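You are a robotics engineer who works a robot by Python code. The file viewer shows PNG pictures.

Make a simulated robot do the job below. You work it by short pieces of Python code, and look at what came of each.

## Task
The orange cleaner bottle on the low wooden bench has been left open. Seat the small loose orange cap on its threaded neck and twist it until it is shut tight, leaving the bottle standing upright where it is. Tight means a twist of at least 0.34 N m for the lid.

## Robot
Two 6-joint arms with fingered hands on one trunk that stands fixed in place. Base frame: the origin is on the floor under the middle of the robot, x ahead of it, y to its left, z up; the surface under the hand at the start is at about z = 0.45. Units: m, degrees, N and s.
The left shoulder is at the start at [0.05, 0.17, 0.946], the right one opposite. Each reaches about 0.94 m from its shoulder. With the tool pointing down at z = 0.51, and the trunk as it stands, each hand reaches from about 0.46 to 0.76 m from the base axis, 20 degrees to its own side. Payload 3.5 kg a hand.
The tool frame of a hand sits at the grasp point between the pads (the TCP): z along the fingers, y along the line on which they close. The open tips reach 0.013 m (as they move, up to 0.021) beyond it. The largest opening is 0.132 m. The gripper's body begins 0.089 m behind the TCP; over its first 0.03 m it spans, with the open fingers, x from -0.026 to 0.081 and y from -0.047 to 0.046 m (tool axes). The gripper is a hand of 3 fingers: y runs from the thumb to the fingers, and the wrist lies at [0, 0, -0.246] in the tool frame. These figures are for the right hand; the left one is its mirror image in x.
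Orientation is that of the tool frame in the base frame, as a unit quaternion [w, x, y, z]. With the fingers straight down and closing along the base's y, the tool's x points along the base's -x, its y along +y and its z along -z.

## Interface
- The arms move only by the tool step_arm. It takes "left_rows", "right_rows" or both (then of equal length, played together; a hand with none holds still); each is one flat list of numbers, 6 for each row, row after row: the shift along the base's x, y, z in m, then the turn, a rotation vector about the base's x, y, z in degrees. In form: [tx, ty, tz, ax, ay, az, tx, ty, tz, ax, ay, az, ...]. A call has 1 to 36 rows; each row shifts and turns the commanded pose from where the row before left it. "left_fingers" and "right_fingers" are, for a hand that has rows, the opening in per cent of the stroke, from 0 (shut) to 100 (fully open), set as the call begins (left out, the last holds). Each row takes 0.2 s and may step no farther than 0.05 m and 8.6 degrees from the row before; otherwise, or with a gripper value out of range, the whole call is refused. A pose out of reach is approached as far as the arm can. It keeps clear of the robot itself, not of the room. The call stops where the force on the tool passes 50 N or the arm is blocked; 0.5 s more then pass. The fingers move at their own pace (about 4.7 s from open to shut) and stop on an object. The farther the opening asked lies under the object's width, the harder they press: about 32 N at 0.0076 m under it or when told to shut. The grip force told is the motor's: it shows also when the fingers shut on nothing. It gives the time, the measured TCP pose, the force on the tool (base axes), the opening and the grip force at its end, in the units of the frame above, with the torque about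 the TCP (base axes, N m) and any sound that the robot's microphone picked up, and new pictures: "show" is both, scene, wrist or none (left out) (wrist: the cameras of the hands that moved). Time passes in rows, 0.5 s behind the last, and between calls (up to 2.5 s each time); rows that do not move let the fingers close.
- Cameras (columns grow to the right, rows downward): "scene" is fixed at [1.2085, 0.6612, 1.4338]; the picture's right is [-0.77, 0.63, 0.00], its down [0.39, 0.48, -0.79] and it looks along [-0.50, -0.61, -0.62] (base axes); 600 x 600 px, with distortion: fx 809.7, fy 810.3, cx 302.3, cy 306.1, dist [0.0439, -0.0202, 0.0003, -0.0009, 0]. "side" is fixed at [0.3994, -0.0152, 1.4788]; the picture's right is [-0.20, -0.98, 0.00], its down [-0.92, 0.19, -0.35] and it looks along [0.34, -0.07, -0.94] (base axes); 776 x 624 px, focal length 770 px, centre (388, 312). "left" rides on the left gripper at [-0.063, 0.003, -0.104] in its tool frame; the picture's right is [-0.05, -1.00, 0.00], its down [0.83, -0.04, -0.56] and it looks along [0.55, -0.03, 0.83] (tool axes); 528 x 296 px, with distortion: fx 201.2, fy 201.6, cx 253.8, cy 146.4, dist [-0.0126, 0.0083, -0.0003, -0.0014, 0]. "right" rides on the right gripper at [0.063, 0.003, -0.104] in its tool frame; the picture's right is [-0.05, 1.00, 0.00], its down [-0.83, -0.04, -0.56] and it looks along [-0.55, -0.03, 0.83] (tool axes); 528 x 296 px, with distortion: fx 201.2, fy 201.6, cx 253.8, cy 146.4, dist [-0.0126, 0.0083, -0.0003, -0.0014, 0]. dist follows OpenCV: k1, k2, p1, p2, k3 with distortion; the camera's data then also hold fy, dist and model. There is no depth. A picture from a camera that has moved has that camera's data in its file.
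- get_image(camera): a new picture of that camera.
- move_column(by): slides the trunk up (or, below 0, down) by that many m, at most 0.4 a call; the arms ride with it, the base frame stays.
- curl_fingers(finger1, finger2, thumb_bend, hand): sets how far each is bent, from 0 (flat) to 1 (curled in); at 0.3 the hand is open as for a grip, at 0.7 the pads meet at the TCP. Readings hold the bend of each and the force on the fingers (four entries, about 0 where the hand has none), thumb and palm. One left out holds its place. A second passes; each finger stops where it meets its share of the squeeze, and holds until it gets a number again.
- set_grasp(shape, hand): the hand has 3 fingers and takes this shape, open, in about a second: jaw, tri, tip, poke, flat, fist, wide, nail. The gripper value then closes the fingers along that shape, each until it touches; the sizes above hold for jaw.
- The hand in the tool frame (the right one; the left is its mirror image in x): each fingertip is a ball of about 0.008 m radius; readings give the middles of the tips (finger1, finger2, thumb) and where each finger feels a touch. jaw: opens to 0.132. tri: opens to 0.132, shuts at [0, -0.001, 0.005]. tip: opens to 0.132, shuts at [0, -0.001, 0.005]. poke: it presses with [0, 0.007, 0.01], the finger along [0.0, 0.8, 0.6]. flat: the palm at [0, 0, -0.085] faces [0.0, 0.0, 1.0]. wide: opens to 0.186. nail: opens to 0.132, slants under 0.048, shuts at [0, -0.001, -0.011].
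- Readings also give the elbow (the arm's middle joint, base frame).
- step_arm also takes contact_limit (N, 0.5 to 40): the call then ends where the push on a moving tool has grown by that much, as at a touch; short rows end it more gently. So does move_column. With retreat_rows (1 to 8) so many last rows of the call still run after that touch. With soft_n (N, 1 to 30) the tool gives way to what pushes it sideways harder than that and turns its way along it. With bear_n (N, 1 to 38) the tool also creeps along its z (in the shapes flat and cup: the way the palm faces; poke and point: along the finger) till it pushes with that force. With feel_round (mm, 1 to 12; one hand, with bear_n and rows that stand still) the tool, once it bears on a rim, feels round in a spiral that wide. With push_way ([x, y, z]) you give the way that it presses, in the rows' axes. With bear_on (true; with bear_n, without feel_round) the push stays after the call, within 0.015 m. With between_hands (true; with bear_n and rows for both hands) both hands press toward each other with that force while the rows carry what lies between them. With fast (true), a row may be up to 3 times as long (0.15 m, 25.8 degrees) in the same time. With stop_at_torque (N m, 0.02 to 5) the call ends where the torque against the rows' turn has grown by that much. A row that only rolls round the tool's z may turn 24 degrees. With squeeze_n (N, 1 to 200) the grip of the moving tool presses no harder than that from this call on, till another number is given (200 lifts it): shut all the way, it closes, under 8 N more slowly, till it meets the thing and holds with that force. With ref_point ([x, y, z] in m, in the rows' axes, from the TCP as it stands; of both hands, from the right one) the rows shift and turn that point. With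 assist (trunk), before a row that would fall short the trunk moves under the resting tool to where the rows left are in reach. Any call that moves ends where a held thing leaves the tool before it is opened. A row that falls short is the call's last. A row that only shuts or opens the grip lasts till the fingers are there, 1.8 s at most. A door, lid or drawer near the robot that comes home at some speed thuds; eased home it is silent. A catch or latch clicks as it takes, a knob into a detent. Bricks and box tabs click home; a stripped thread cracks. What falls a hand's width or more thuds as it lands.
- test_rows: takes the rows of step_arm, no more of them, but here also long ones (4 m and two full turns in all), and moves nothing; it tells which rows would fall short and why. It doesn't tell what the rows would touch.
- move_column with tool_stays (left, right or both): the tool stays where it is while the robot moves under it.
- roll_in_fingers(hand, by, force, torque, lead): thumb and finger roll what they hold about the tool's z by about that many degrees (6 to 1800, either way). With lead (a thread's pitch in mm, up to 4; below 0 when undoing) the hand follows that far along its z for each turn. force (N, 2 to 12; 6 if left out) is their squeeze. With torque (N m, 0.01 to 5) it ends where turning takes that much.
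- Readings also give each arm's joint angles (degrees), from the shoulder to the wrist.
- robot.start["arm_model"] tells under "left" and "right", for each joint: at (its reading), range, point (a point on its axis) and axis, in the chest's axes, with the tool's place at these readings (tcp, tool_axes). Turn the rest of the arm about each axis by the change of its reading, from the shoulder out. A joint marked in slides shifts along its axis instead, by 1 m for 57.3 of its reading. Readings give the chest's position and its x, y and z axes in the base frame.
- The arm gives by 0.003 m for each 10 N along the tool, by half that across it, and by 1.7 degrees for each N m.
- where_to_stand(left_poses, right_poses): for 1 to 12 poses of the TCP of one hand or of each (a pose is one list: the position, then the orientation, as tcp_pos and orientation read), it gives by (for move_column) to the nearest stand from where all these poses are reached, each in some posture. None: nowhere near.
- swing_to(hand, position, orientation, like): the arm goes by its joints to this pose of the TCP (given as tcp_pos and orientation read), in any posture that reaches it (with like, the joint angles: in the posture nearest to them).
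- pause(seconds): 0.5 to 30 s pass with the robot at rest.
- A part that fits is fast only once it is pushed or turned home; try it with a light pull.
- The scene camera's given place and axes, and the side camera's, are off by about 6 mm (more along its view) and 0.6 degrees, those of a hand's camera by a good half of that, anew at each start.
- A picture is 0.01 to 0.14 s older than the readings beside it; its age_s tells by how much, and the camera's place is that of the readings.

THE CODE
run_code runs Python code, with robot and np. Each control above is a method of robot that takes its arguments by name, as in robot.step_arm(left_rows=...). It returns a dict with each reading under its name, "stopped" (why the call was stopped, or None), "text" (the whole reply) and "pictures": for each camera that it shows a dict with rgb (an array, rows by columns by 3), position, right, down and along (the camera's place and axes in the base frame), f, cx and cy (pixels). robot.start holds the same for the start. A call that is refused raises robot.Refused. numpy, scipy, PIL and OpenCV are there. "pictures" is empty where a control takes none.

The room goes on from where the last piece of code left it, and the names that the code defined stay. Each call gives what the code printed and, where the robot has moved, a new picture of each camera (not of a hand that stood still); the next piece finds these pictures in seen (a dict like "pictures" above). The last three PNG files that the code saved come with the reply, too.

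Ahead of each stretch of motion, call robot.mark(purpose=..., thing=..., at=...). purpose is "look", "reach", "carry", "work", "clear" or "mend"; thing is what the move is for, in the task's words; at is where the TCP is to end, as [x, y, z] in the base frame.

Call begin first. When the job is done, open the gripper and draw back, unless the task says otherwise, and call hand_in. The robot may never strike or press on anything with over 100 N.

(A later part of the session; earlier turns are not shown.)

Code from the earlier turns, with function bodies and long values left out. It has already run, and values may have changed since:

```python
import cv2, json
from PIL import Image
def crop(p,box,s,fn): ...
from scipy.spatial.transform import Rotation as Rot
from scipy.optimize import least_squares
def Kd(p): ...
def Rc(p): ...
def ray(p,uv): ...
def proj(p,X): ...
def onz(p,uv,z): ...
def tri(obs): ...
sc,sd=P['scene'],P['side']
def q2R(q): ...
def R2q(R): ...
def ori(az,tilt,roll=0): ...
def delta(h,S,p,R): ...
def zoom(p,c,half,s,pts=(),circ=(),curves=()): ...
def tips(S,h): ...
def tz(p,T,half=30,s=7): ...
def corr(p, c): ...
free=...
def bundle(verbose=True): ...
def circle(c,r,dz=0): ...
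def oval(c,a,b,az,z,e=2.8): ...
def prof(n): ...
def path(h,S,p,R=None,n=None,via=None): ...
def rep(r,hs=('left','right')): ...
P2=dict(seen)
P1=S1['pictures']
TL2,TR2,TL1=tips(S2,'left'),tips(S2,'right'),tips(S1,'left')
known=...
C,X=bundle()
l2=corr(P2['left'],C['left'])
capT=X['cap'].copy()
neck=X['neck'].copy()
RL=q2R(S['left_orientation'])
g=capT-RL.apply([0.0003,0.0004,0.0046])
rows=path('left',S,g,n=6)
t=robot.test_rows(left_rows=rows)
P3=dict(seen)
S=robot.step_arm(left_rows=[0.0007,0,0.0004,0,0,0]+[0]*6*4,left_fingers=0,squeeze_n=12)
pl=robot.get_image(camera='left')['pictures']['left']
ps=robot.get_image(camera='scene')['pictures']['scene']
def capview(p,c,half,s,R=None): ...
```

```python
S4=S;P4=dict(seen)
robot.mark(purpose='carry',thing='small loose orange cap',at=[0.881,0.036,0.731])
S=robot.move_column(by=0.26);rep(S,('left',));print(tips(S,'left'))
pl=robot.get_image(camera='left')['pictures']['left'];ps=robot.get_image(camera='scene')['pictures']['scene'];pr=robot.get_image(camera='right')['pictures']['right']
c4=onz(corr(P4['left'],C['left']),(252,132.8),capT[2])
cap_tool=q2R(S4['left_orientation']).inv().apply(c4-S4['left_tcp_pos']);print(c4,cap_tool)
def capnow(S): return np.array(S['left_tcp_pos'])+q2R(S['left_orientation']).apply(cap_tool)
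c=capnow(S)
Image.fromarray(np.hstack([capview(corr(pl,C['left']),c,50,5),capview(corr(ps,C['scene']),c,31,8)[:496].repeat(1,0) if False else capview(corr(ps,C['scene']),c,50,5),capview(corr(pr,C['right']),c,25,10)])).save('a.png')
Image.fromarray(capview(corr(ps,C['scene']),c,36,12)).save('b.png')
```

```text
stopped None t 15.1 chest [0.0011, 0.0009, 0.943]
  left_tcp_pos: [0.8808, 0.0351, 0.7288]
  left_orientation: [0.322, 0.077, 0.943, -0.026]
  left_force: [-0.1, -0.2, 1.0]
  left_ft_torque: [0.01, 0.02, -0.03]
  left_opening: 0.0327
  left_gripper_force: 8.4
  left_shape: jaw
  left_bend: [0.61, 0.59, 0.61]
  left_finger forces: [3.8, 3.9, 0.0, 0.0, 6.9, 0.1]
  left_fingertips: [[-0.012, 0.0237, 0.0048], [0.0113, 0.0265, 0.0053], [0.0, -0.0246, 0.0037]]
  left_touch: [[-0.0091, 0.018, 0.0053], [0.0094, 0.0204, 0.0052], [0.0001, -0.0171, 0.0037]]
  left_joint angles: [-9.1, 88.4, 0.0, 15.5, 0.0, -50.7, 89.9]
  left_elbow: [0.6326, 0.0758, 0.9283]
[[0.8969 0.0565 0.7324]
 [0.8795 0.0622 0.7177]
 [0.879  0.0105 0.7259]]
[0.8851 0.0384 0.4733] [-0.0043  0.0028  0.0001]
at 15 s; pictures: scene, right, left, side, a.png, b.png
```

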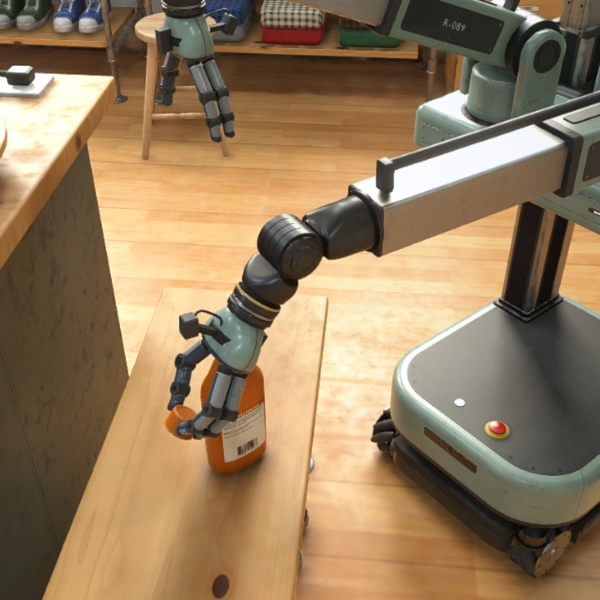

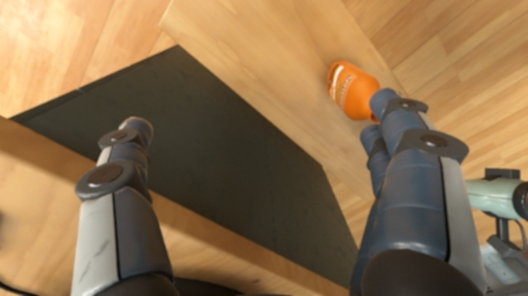

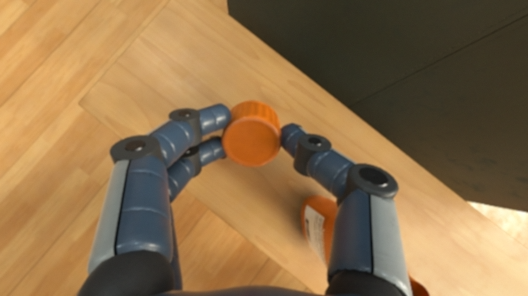

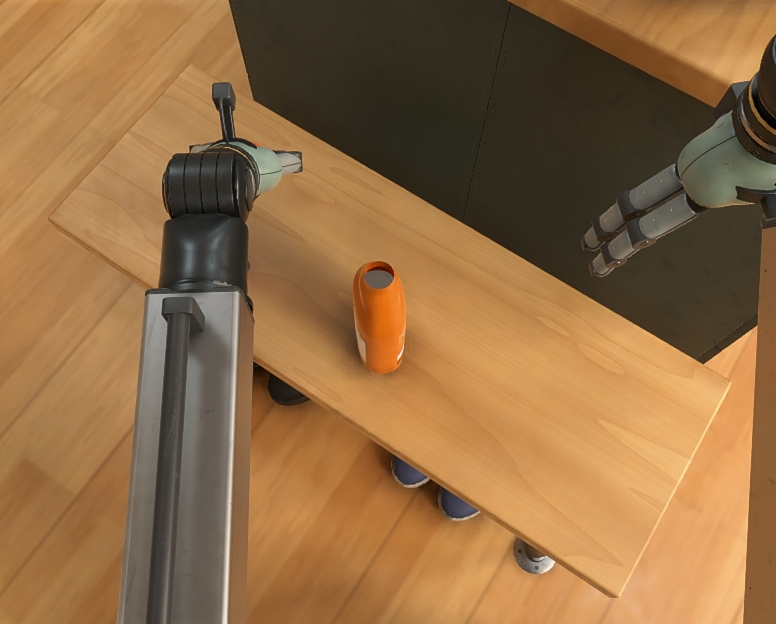

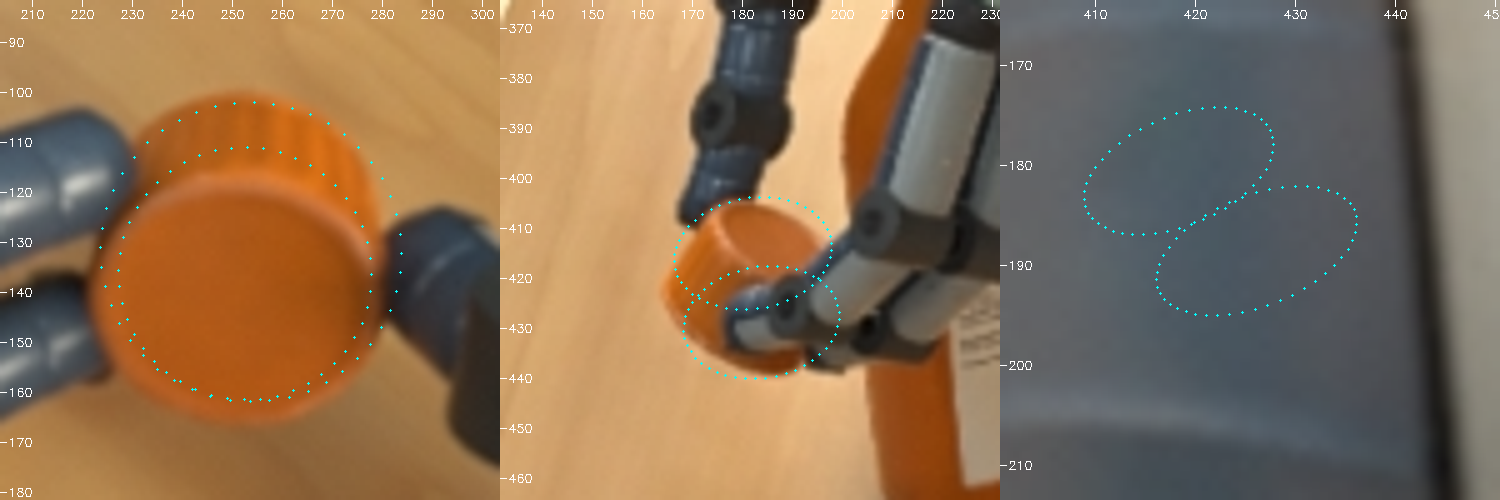

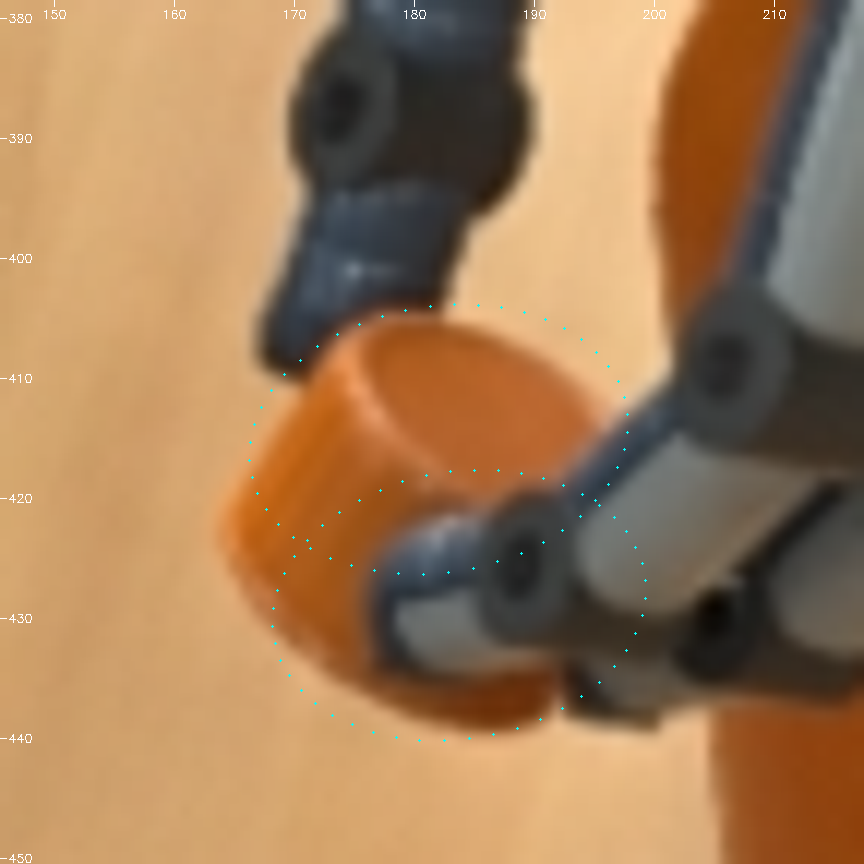

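```python
S5=S;P5=dict(seen)
from scipy.spatial import ConvexHull
from scipy.ndimage import map_coordinates,gaussian_filter
def avgimg(cam,n=4):
    ps=[robot.get_image(camera=cam)['pictures'][cam] for _ in range(n)]
    p=dict(ps[-1]);p['rgb']=np.mean([q['rgb'] for q in ps],0).round().astype(np.uint8);return p
pl=avgimg('left');ps=avgimg('scene')
th2=np.linspace(0,2*np.pi,120,endpoint=False)
def cappts(c,R,r=.0188,h=.0238,rb=.0192,e=.0015):
    pr=[(r-e,0),(r-e*.3,-e*.3),(r,-e),(rb,-h)]
    return np.vstack([R.apply(np.c_[a*np.cos(th2),a*np.sin(th2),np.full(120,z)])+c for a,z in pr])
def hull(p,pts):
    uv=proj(p,pts);H=ConvexHull(uv);return uv[H.vertices],H.equations
def resamp(v,n=70):
    v=np.vstack([v,v[:1]]);s=np.r_[0,np.cumsum(np.linalg.norm(np.diff(v,axis=0),axis=1))];t=np.linspace(0,s[-1],n,endpoint=False)
    return np.c_[np.interp(t,s,v[:,0]),np.interp(t,s,v[:,1])]
def orange(p):
    a=p['rgb'].astype(float)+1; return (a[...,0]-a[...,1]*.5-a[...,2]*.5)/a[...,0]
def edges(p,pts,w=3,n=70,lo=.2,hi=.4):
    v,eq=hull(p,pts);U=resamp(v,n);O=orange(p);L=p['rgb'][...,1].astype(float);out=[]
    for u in U:
        nn=eq[np.argmax(eq[:,:2]@u+eq[:,2]),:2];t=np.arange(-w-2,w+2.01,.25);q=u+np.outer(t,nn)
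        o=map_coordinates(O,[q[:,1],q[:,0]],order=1);l=gaussian_filter(map_coordinates(L,[q[:,1],q[:,0]],order=3),2)
        g=np.gradient(l);g[:6]=0;g[-6:]=0;i=np.argmax(g)
        if o[max(i-8,0)]>hi and lo<o[min(i+8,len(t)-1)]<hi and g[i]>1.5: out.append(q[i])
    return np.array(out)
def fitcap(views,c,ax,it=3,w=3):
    def mk(x): return x[:3],Rot.from_rotvec([x[3],x[4],0])
    rv=np.cross([0,0,1],ax);rv=rv/max(np.linalg.norm(rv),1e-9)*np.arccos(ax[2]);x=np.r_[c,rv[:2]];x0=x.copy()
    for k in range(it):
        E=[edges(p,cappts(*mk(x)),w) for p in views]
        def res(x):
            pts=cappts(*mk(x));r=[(x-x0)/np.array([.005,.005,.005,.3,.3])*.5]
            for p,e in zip(views,E):
                if len(e): eq=hull(p,pts)[1];r.append((e@eq[:,:2].T+eq[:,2]).max(1))
            return np.concatenate(r)
        o=least_squares(res,x,loss='soft_l1',f_scale=.5,x_scale=[.001]*3+[.05]*2,diff_step=None);x=o.x
    print('rms',np.sqrt(np.mean(o.fun**2)),[len(e) for e in E]);return *mk(x),E
Rt=q2R(S['left_orientation']);tp=np.array(S['left_tcp_pos'])
V=[corr(pl,C['left']),corr(ps,C['scene'])]
c,R,E=fitcap(V,tp+Rt.apply([0,0.002,-0.002]),Rt.apply([0,0,-1]))
print('top in tool',Rt.inv().apply(c-tp),'axis in tool',Rt.inv().apply(R.apply([0,0,1])))
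def showcap(p,c,R,half,s,E=()): return zoom(p,proj(p,c-R.apply([0,0,.012]))[0],half,s,pts=E,curves=[resamp(hull(p,cappts(c,R))[0]),proj(p,R.apply(circle([0,0,0],.018,-.0003))+c)])
Image.fromarray(np.hstack([showcap(V[0],c,R,45,8,E[0]),showcap(V[1],c,R,30,12,E[1])])).save('a.png')
```

```text
rms 0.3500418622075937 [14, 42]
top in tool [ 0.0014  0.0042 -0.0033] axis in tool [-0.0251  0.0264 -0.9993]
at 15 s; pictures: a.png
```

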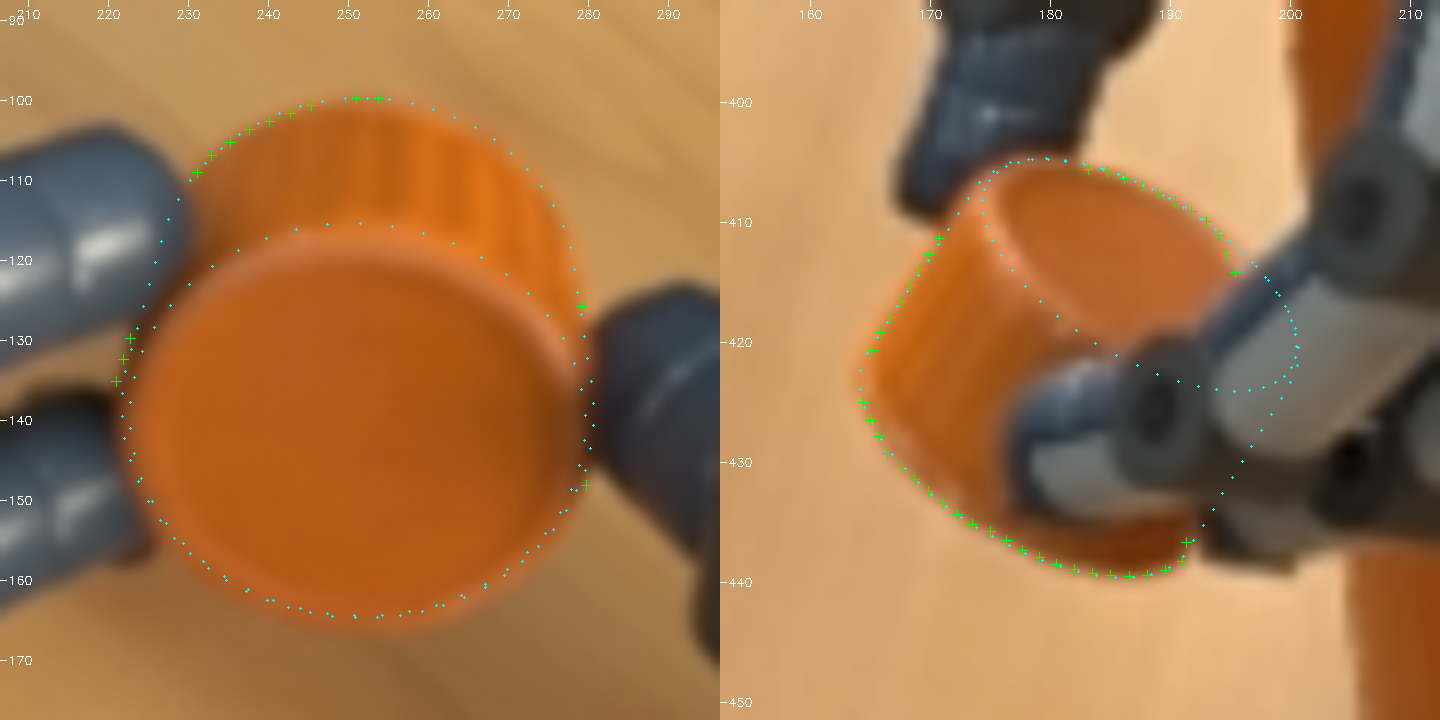

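```python
ax_tool=Rt.inv().apply(R.apply([0,0,1])); top_tool=np.array([0.0008,0.0032,-0.0037])
bot_tool=top_tool-0.0238*ax_tool;print(bot_tool)
RL=ori(-20.3,7.7)*Rot.from_euler('x',-1.0,degrees=True);print('cap axis',RL.apply(ax_tool))
hov=neck+[0,0,0.012]-RL.apply(bot_tool)
RR=ori(80,0);wait=np.array([0.705,-0.245,0.735])
n=19
lr=path('left',S,hov,RL,n=n,via=[(hov+np.array(S['left_tcp_pos']))/2+[-0.03,-0.02,0.03]]);rr=path('right',S,wait,RR,n=n)
t=robot.test_rows(left_rows=lr,right_rows=rr);print(hov,t['text'])
if 'every row' in t['text']:
    robot.mark(purpose='carry',thing='small loose orange cap',at=list(map(float,hov)))
    S=robot.step_arm(left_rows=lr,right_rows=rr,right_fingers=45);rep(S)
```

```text
[0.0014 0.0026 0.0201]
cap axis [-0.0992  0.0462  0.994 ]
[ 0.7312 -0.0842  0.716 ] right hand would fall short: row 17 (row 17: joint 6 at its end (1 is at the shoulder); short by 0.004 m and 2.0 degrees; no clear posture reaches the last pose from here; it does with the tool turned by [-12.0, -9.0, 0.0] degrees about the base axes; with assist the robot looks for a place from which the rows are in reach)
left fingertips at the last pose, as now bent (base frame): [[0.751, -0.066, 0.713], [0.73, -0.055, 0.71], [0.723, -0.106, 0.712]]
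right fingertips at the last pose, as now bent (base frame): [[0.63, -0.244, 0.731], [0.635, -0.22, 0.731], [0.779, -0.258, 0.732]]
at 15 s; pictures: scene, side
```

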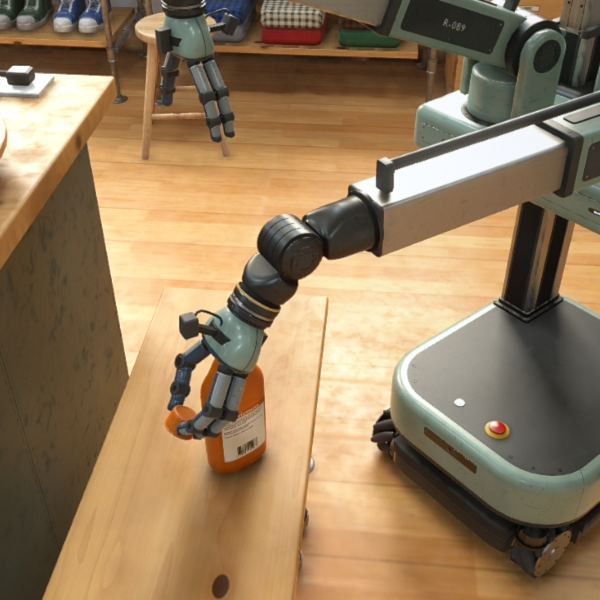

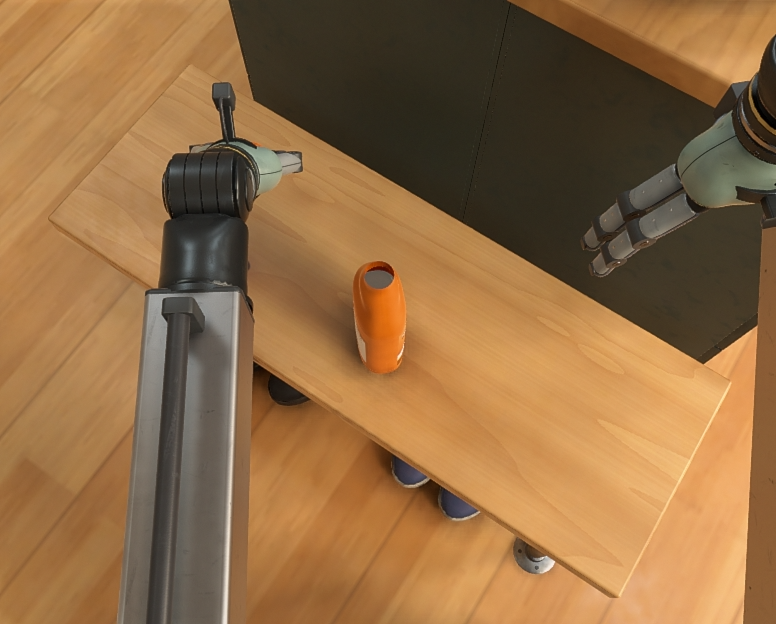

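```python
RR=ori(70,0);wait=np.array([0.680,-0.235,0.735])
rr=path('right',S,wait,RR,n=n)
t=robot.test_rows(left_rows=lr,right_rows=rr);print(hov,t['text'])
if 'every row' in t['text']:
    robot.mark(purpose='carry',thing='small loose orange cap',at=list(map(float,hov)))
    S=robot.step_arm(left_rows=lr,right_rows=rr,right_fingers=45);rep(S)
def look3(S,fn='a.png',top=None,ax=None,nk=None):
    top=top_tool if top is None else top; ax=ax_tool if ax is None else ax; nk=neck if nk is None else nk
    Rt=q2R(S['left_orientation']);c=np.array(S['left_tcp_pos'])+Rt.apply(top);a=Rt.apply(ax)
    rv=np.cross([0,0,1],a);R=Rot.from_rotvec(rv)
    raw={k:avgimg(k,3) for k in('left','scene','right')};ims=[];ims0=[]
    for k,half,s in(('left',50,5),('scene',25,10),('right',25,10)):
        p=corr(raw[k],C[k]);u=proj(p,(c+nk)/2-[0,0,.004])[0]
        ims.append(zoom(p,u,half,s,curves=[resamp(hull(p,cappts(c,R))[0]),proj(p,circle(nk,.017))]));ims0.append(zoom(p,u,half,s))
    Image.fromarray(np.vstack([np.hstack(ims),np.hstack(ims0)])).save(fn);return raw
raw6=look3(S);S6=S
```

```text
[ 0.7312 -0.0842  0.716 ] every row is in reach
left fingertips at the last pose, as now bent (base frame): [[0.751, -0.066, 0.713], [0.73, -0.055, 0.71], [0.723, -0.106, 0.712]]
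right fingertips at the last pose, as now bent (base frame): [[0.607, -0.22, 0.731], [0.615, -0.198, 0.731], [0.751, -0.26, 0.732]]
stopped None t 20.0 chest [0.0009, 0.0009, 0.943]
  left_tcp_pos: [0.7311, -0.0823, 0.7183]
  left_orientation: [0.067, 0.176, 0.982, -0.006]
  left_force: [1.5, 0.2, 4.4]
  left_ft_torque: [-0.04, 0.07, 0.0]
  left_opening: 0.0331
  left_gripper_force: 12.0
  left_shape: jaw
  left_bend: [0.61, 0.59, 0.6]
  left_finger forces: [6.4, 6.3, 0.0, 0.1, 10.9, 0.0]
  left_fingertips: [[-0.012, 0.0237, 0.0048], [0.0113, 0.0265, 0.0053], [0.0001, -0.0234, 0.003]]
  left_touch: [[-0.0095, 0.0182, 0.0047], [0.0095, 0.0208, 0.005], [-0.0005, -0.017, 0.0037]]
  left_joint angles: [-20.7, 91.6, 0.0, 15.6, -0.8, -83.9, 90.5]
  left_elbow: [0.602, -0.0365, 0.9601]
  right_tcp_pos: [0.6804, -0.2332, 0.7366]
  right_orientation: [0.0, -0.572, 0.82, 0.001]
  right_force: [0.3, -0.1, -0.2]
  right_ft_torque: [0.01, -0.01, -0.01]
  right_opening: 0.0584
  right_gripper_force: 0.1
  right_shape: jaw
  right_bend: [0.52, 0.52, 0.52]
  right_finger forces: [0.0, 0.0, 0.1, 0.0, 0.0, 0.1]
  right_fingertips: [[0.0116, 0.037, 0.0057], [-0.0121, 0.0372, 0.0051], [-0.0006, -0.0396, 0.0035]]
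  right_joint angles: [5.7, 93.5, 0.0, 12.3, 0.0, -93.6, -165.5]
  right_elbow: [0.5797, -0.2227, 0.9784]
  left joints allow a turn about the tool's z of: [260.0, -80.0]
  right joints allow a turn about the tool's z of: [330.0, 0.0]
at 20 s; pictures: scene, right, left, side, a.png
```

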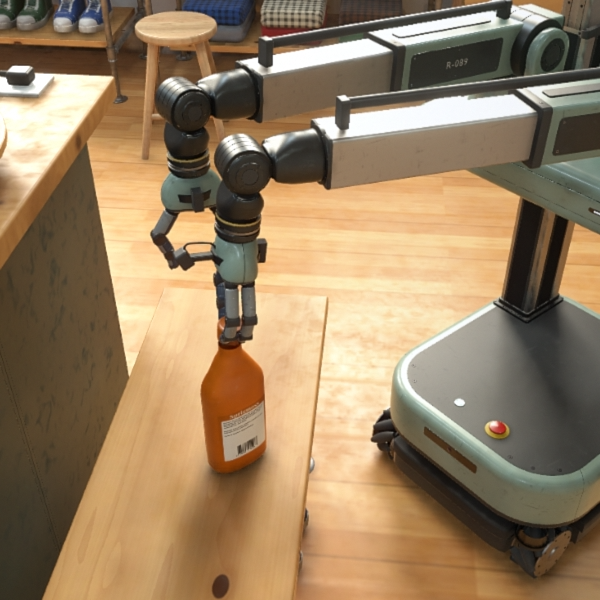

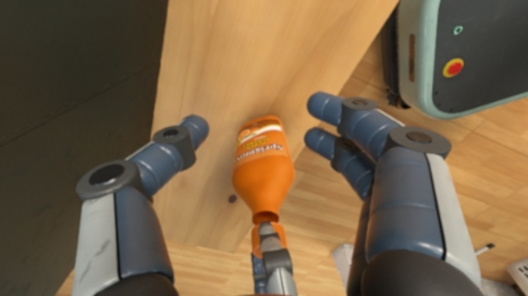

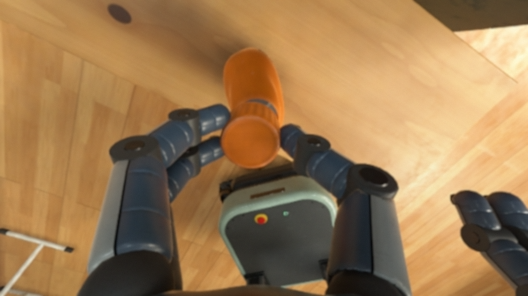

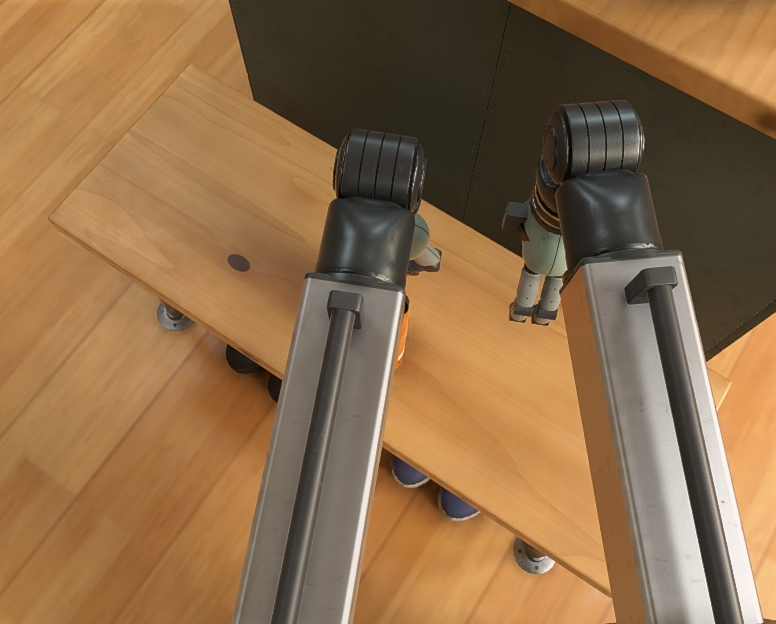

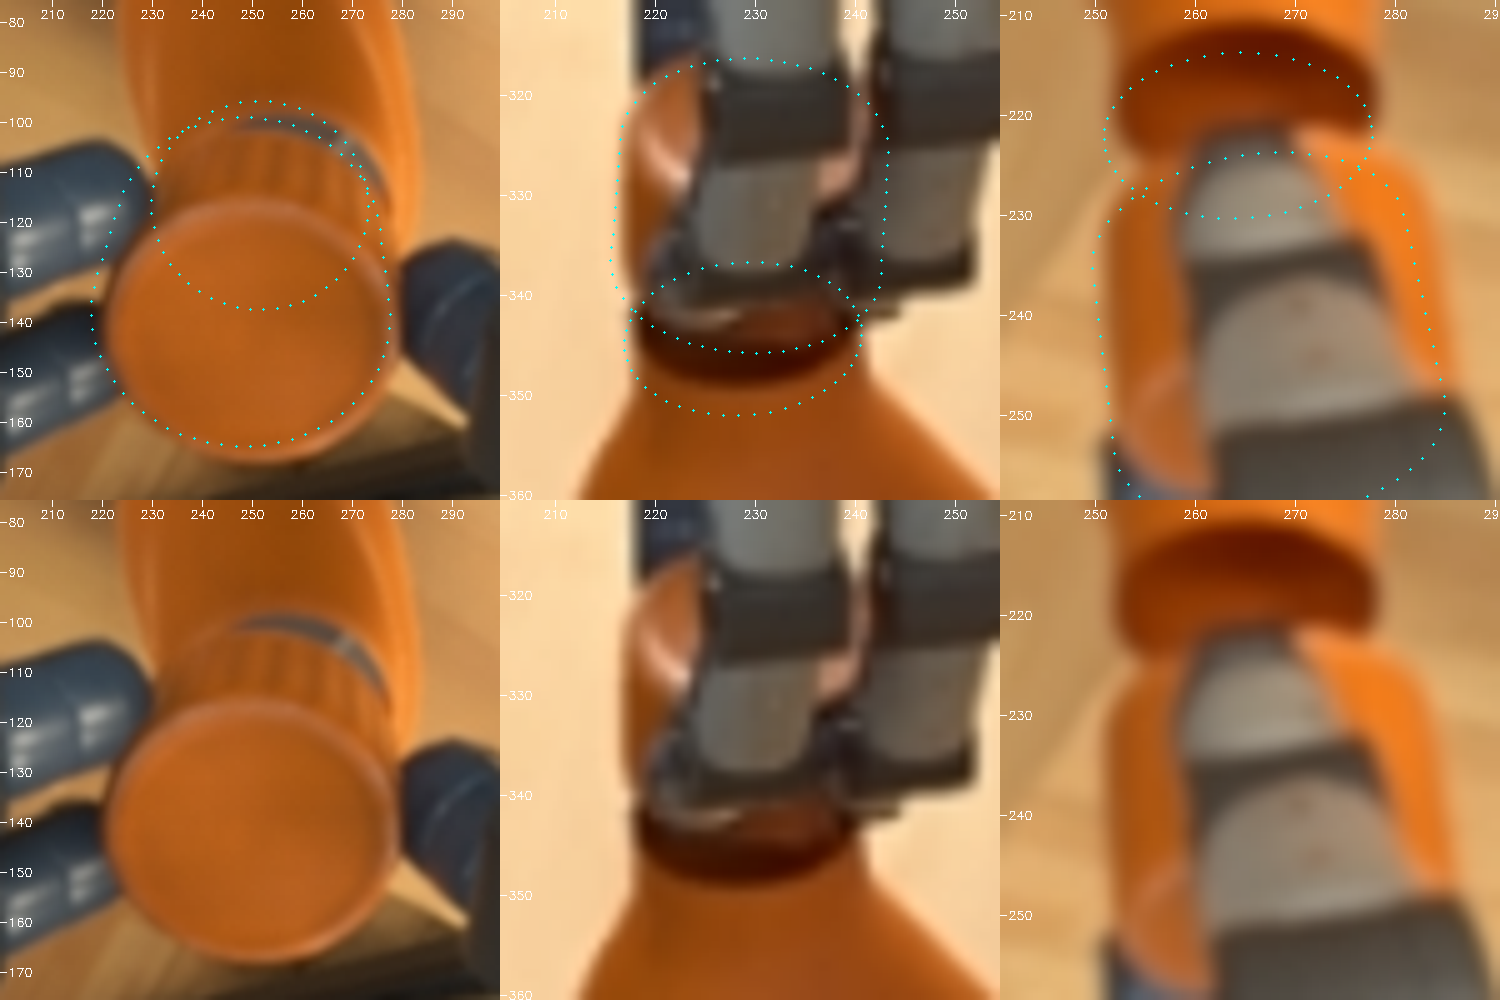

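```python
S=robot.pause(seconds=1.0);rep(S,('left',))
ps=avgimg('scene',4)
a=zoom(sc,(232,405),75,5);b=zoom(ps,(232,405),75,5)
ga=cv2.cvtColor(a,cv2.COLOR_RGB2GRAY);gb=cv2.cvtColor(b,cv2.COLOR_RGB2GRAY)
Image.fromarray(np.hstack([b,np.dstack([ga,gb,gb])])).save('a.png')
def shift(p0,p1,box):
    x0,y0,x1,y1=box
    A=cv2.cvtColor(p0['rgb'],cv2.COLOR_RGB2GRAY).astype(np.float32);B=cv2.cvtColor(p1['rgb'],cv2.COLOR_RGB2GRAY).astype(np.float32)
    W=np.array([[1,0,x0],[0,1,y0]],np.float32)
    cc,W=cv2.findTransformECC(A[y0:y1,x0:x1].copy(),B,W,cv2.MOTION_TRANSLATION,(3,200,1e-6),None,3)
    return (W[:,2]-[x0,y0]).round(2),round(cc,3)
BOX={'barcode':(232,434,262,460),'label ll':(217,450,234,467),'label top':(218,402,262,430),'shoulderR':(245,355,270,385),'shoulderL':(195,365,215,398)}
for k,bx in BOX.items(): print(k,shift(sc,ps,bx))
```

```text
stopped None t 21.0 chest [0.0009, 0.0009, 0.943]
  left_tcp_pos: [0.7311, -0.0823, 0.7183]
  left_orientation: [0.067, 0.176, 0.982, -0.006]
  left_force: [1.8, 0.9, 3.9]
  left_mean force: [1.36, 0.57, 3.85]
  left_ft_torque: [-0.05, 0.05, -0.01]
  left_opening: 0.0331
  left_gripper_force: 12.2
  left_shape: jaw
  left_bend: [0.61, 0.59, 0.6]
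  left_finger forces: [6.4, 6.3, 0.0, 0.0, 11.0, 0.1]
  left_fingertips: [[-0.012, 0.0237, 0.0048], [0.0113, 0.0265, 0.0053], [0.0001, -0.0234, 0.003]]
  left_touch: [[-0.0091, 0.0182, 0.0046], [0.0082, 0.0217, 0.006], [0.0003, -0.017, 0.0041]]
  left_joint angles: [-20.7, 91.6, 0.0, 15.6, -0.8, -83.9, 90.5]
  left_elbow: [0.602, -0.0365, 0.9601]
barcode (array([ 0.13, -1.07]), 0.997)
label ll (array([-0.14, -0.77]), 0.997)
label top (array([ 0.13, -1.74]), 0.997)
shoulderR (array([ 0.02, -1.81]), 0.999)
shoulderL (array([ 0.18, -2.03]), 0.999)
at 21 s; pictures: scene, side, a.png
```

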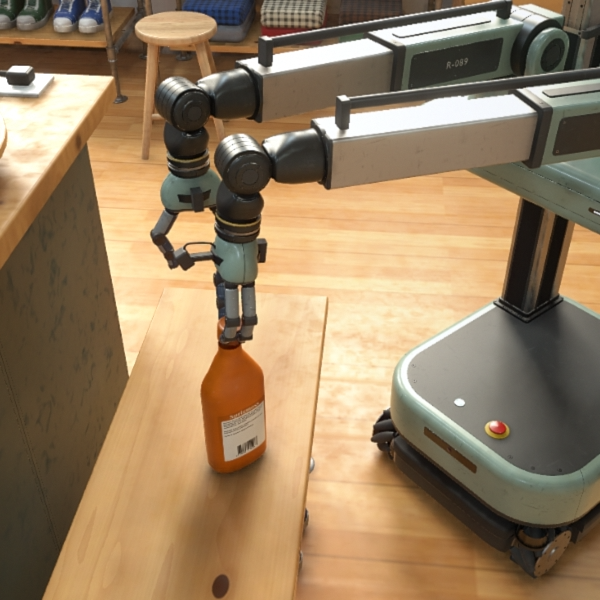

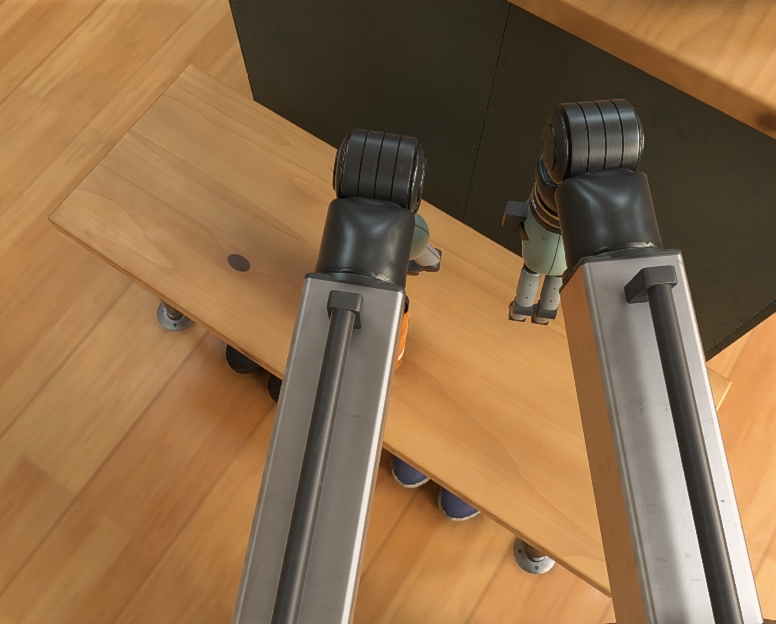

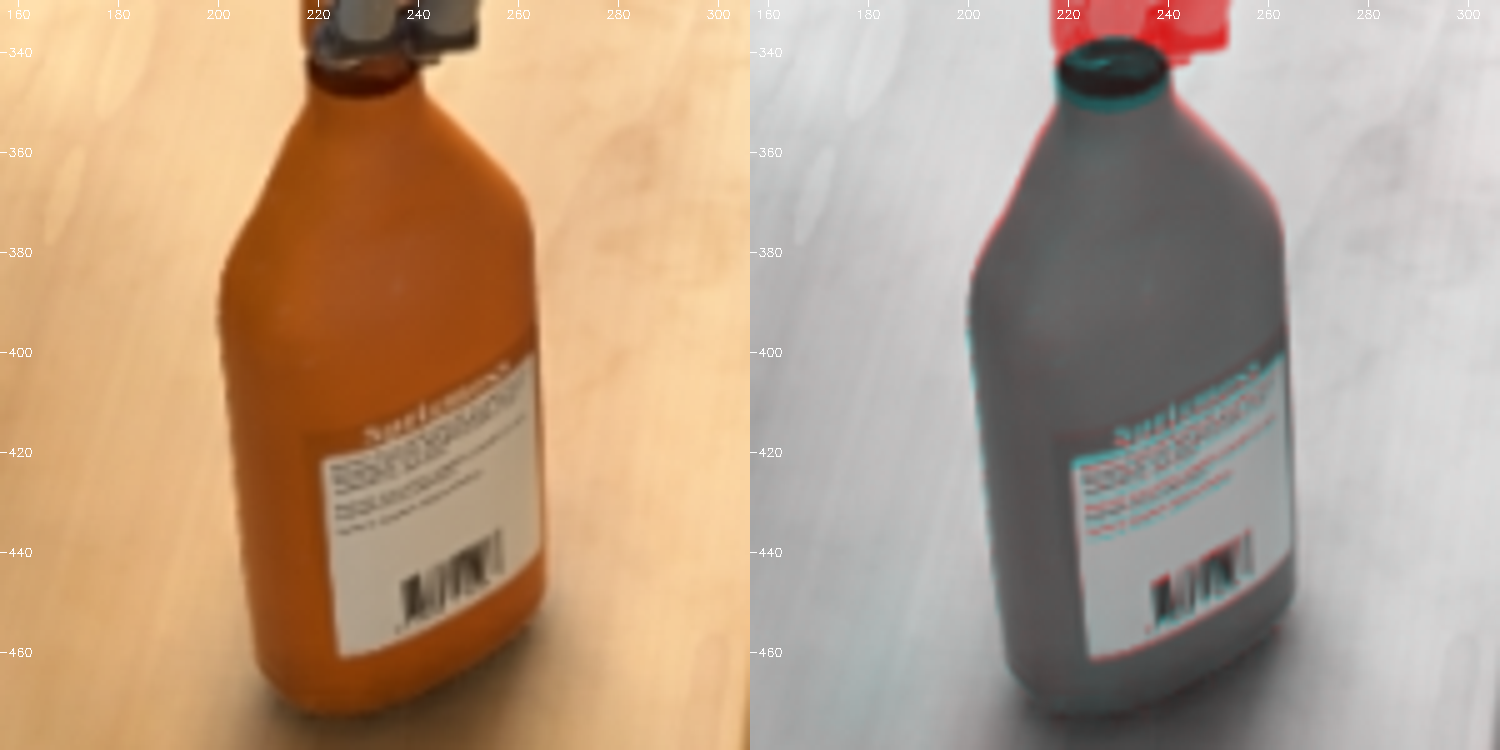

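```python
robot.mark(purpose='mend',thing='small loose orange cap',at=[0.731,-0.083,0.722])
S=robot.step_arm(left_rows=[0,0,0.0008,0,0,0]*5+[0]*6*2);rep(S,('left',))
top_tool=np.array([0.0018,0.0019,-0.0042])
raw7=look3(S);S7=S
for k,bx in BOX.items(): print(k,shift(sc,raw7['scene'],bx))
```

```text
stopped None t 22.4 chest [0.0011, 0.0009, 0.943]
  left_tcp_pos: [0.7314, -0.0831, 0.7211]
  left_orientation: [0.067, 0.176, 0.982, -0.005]
  left_force: [0.8, 1.2, -1.2]
  left_mean force: [-0.2, 0.22, 0.09]
  left_ft_torque: [0.0, 0.01, 0.02]
  left_opening: 0.0312
  left_gripper_force: 8.6
  left_shape: jaw
  left_bend: [0.61, 0.6, 0.61]
  left_finger forces: [4.2, 3.9, 0.0, 0.0, 7.3, 0.1]
  left_fingertips: [[-0.012, 0.0237, 0.0048], [0.012, 0.0256, 0.0047], [0.0006, -0.0235, 0.0038]]
  left_touch: [[-0.0088, 0.0166, 0.0051], [0.0089, 0.02, 0.0059], [0.0002, -0.0178, 0.0037]]
  left_joint angles: [-20.6, 91.8, 0.0, 15.7, -0.9, -84.1, 90.5]
  left_elbow: [0.6049, -0.04, 0.962]
  left joints allow a turn about the tool's z of: [260.0, -80.0]
barcode (array([ 0.18, -0.13]), 0.994)
label ll (array([-0.1 ,  0.23]), 0.998)
label top (array([0.12, 0.11]), 0.997)
shoulderR (array([0.09, 0.13]), 1.0)
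shoulderL (array([ 0.13, -0.01]), 1.0)
at 22 s; pictures: scene, side, a.png
```

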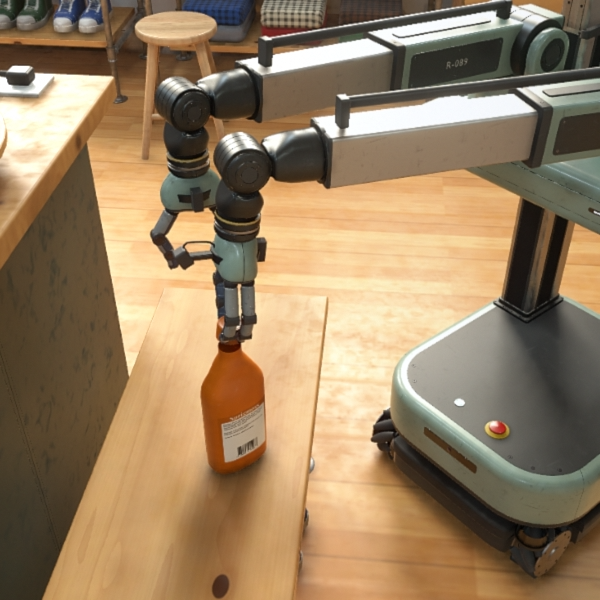

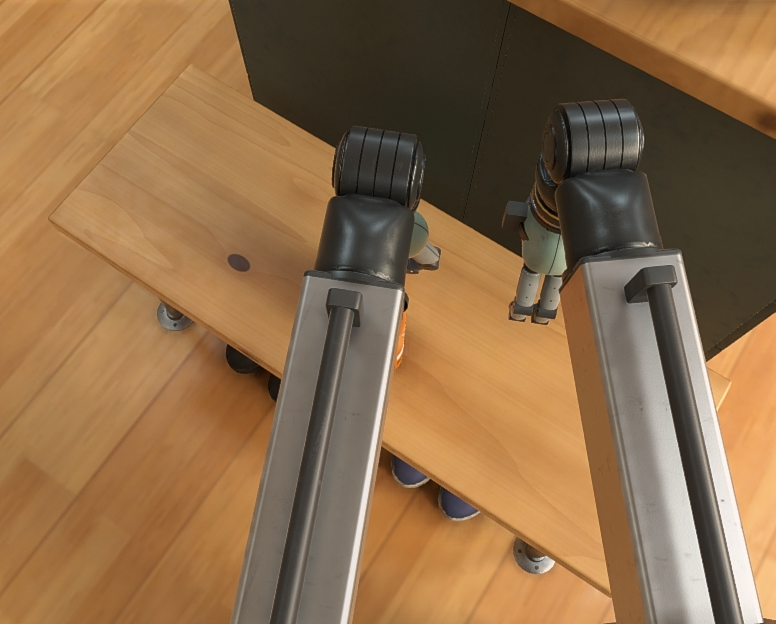

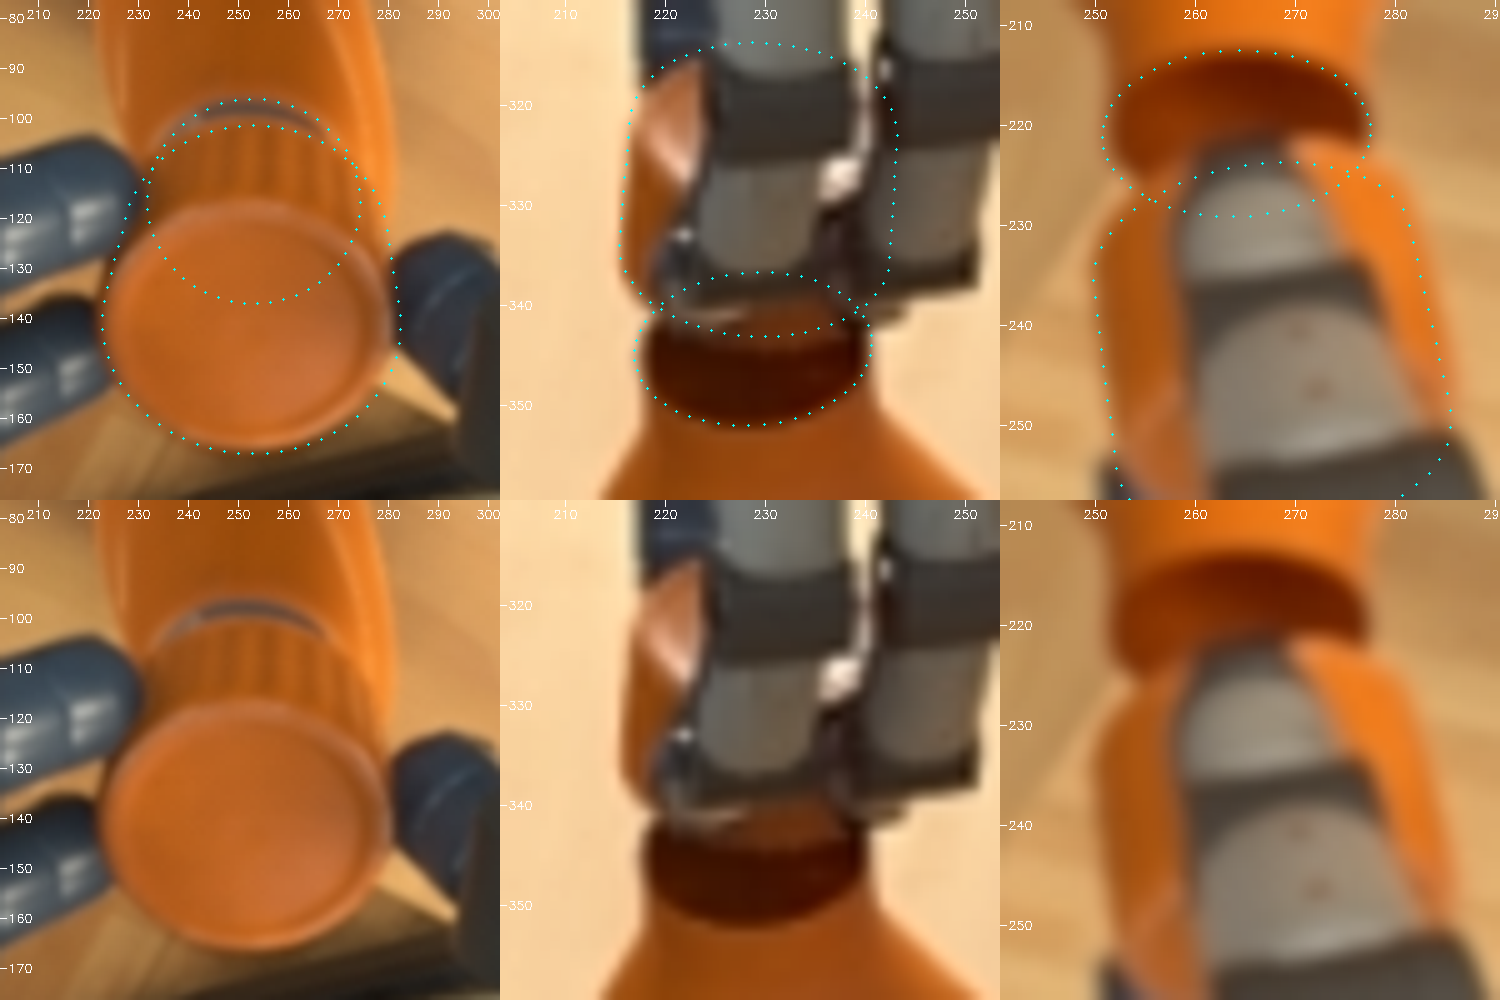

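```python
rows=[0.0015,0,0,0,0,0]+[0,0,-0.0015,0,0,0]*11
t=robot.test_rows(left_rows=rows);print(t['text'])
if 'every row' in t['text']:
    robot.mark(purpose='carry',thing='small loose orange cap',at=[0.733,-0.083,0.706])
    S=robot.step_arm(left_rows=rows,contact_limit=3);rep(S,('left',))
    top_tool=np.array([0.0018,0.0019,-0.0035])
    raw8=look3(S);S8=S
    for k,bx in BOX.items(): print(k,shift(sc,raw8['scene'],bx))
```

```text
every row is in reach
left fingertips at the last pose, as now bent (base frame): [[0.752, -0.066, 0.701], [0.731, -0.056, 0.698], [0.725, -0.106, 0.699]]
stopped None t 25.5 chest [0.0011, 0.0009, 0.943]
  left_tcp_pos: [0.7322, -0.0844, 0.7042]
  left_orientation: [0.068, 0.176, 0.982, -0.004]
  left_force: [1.4, 1.6, 0.8]
  left_ft_torque: [-0.01, 0.0, -0.01]
  left_opening: 0.0318
  left_gripper_force: 8.3
  left_shape: jaw
  left_bend: [0.61, 0.6, 0.61]
  left_finger forces: [5.3, 5.6, 0.0, 0.1, 9.1, 0.0]
  left_fingertips: [[-0.012, 0.0237, 0.0048], [0.012, 0.0256, 0.0047], [0.0006, -0.0235, 0.0038]]
  left_touch: [[-0.0093, 0.0178, 0.0052], [0.0088, 0.0205, 0.0059], [0.0002, -0.0168, 0.0032]]
  left_joint angles: [-20.7, 90.4, 0.0, 15.7, -0.9, -82.7, 90.6]
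  left_elbow: [0.605, -0.0418, 0.9501]
  left joints allow a turn about the tool's z of: [260.0, -80.0]
barcode (array([ 0.29, -0.35]), 0.991)
label ll (array([-0.06,  0.1 ]), 0.998)
label top (array([ 0.22, -0.22]), 0.997)
shoulderR (array([ 0.2 , -0.26]), 1.0)
shoulderL (array([ 0.34, -0.38]), 1.0)
at 25 s; pictures: scene, left, side, a.png
```

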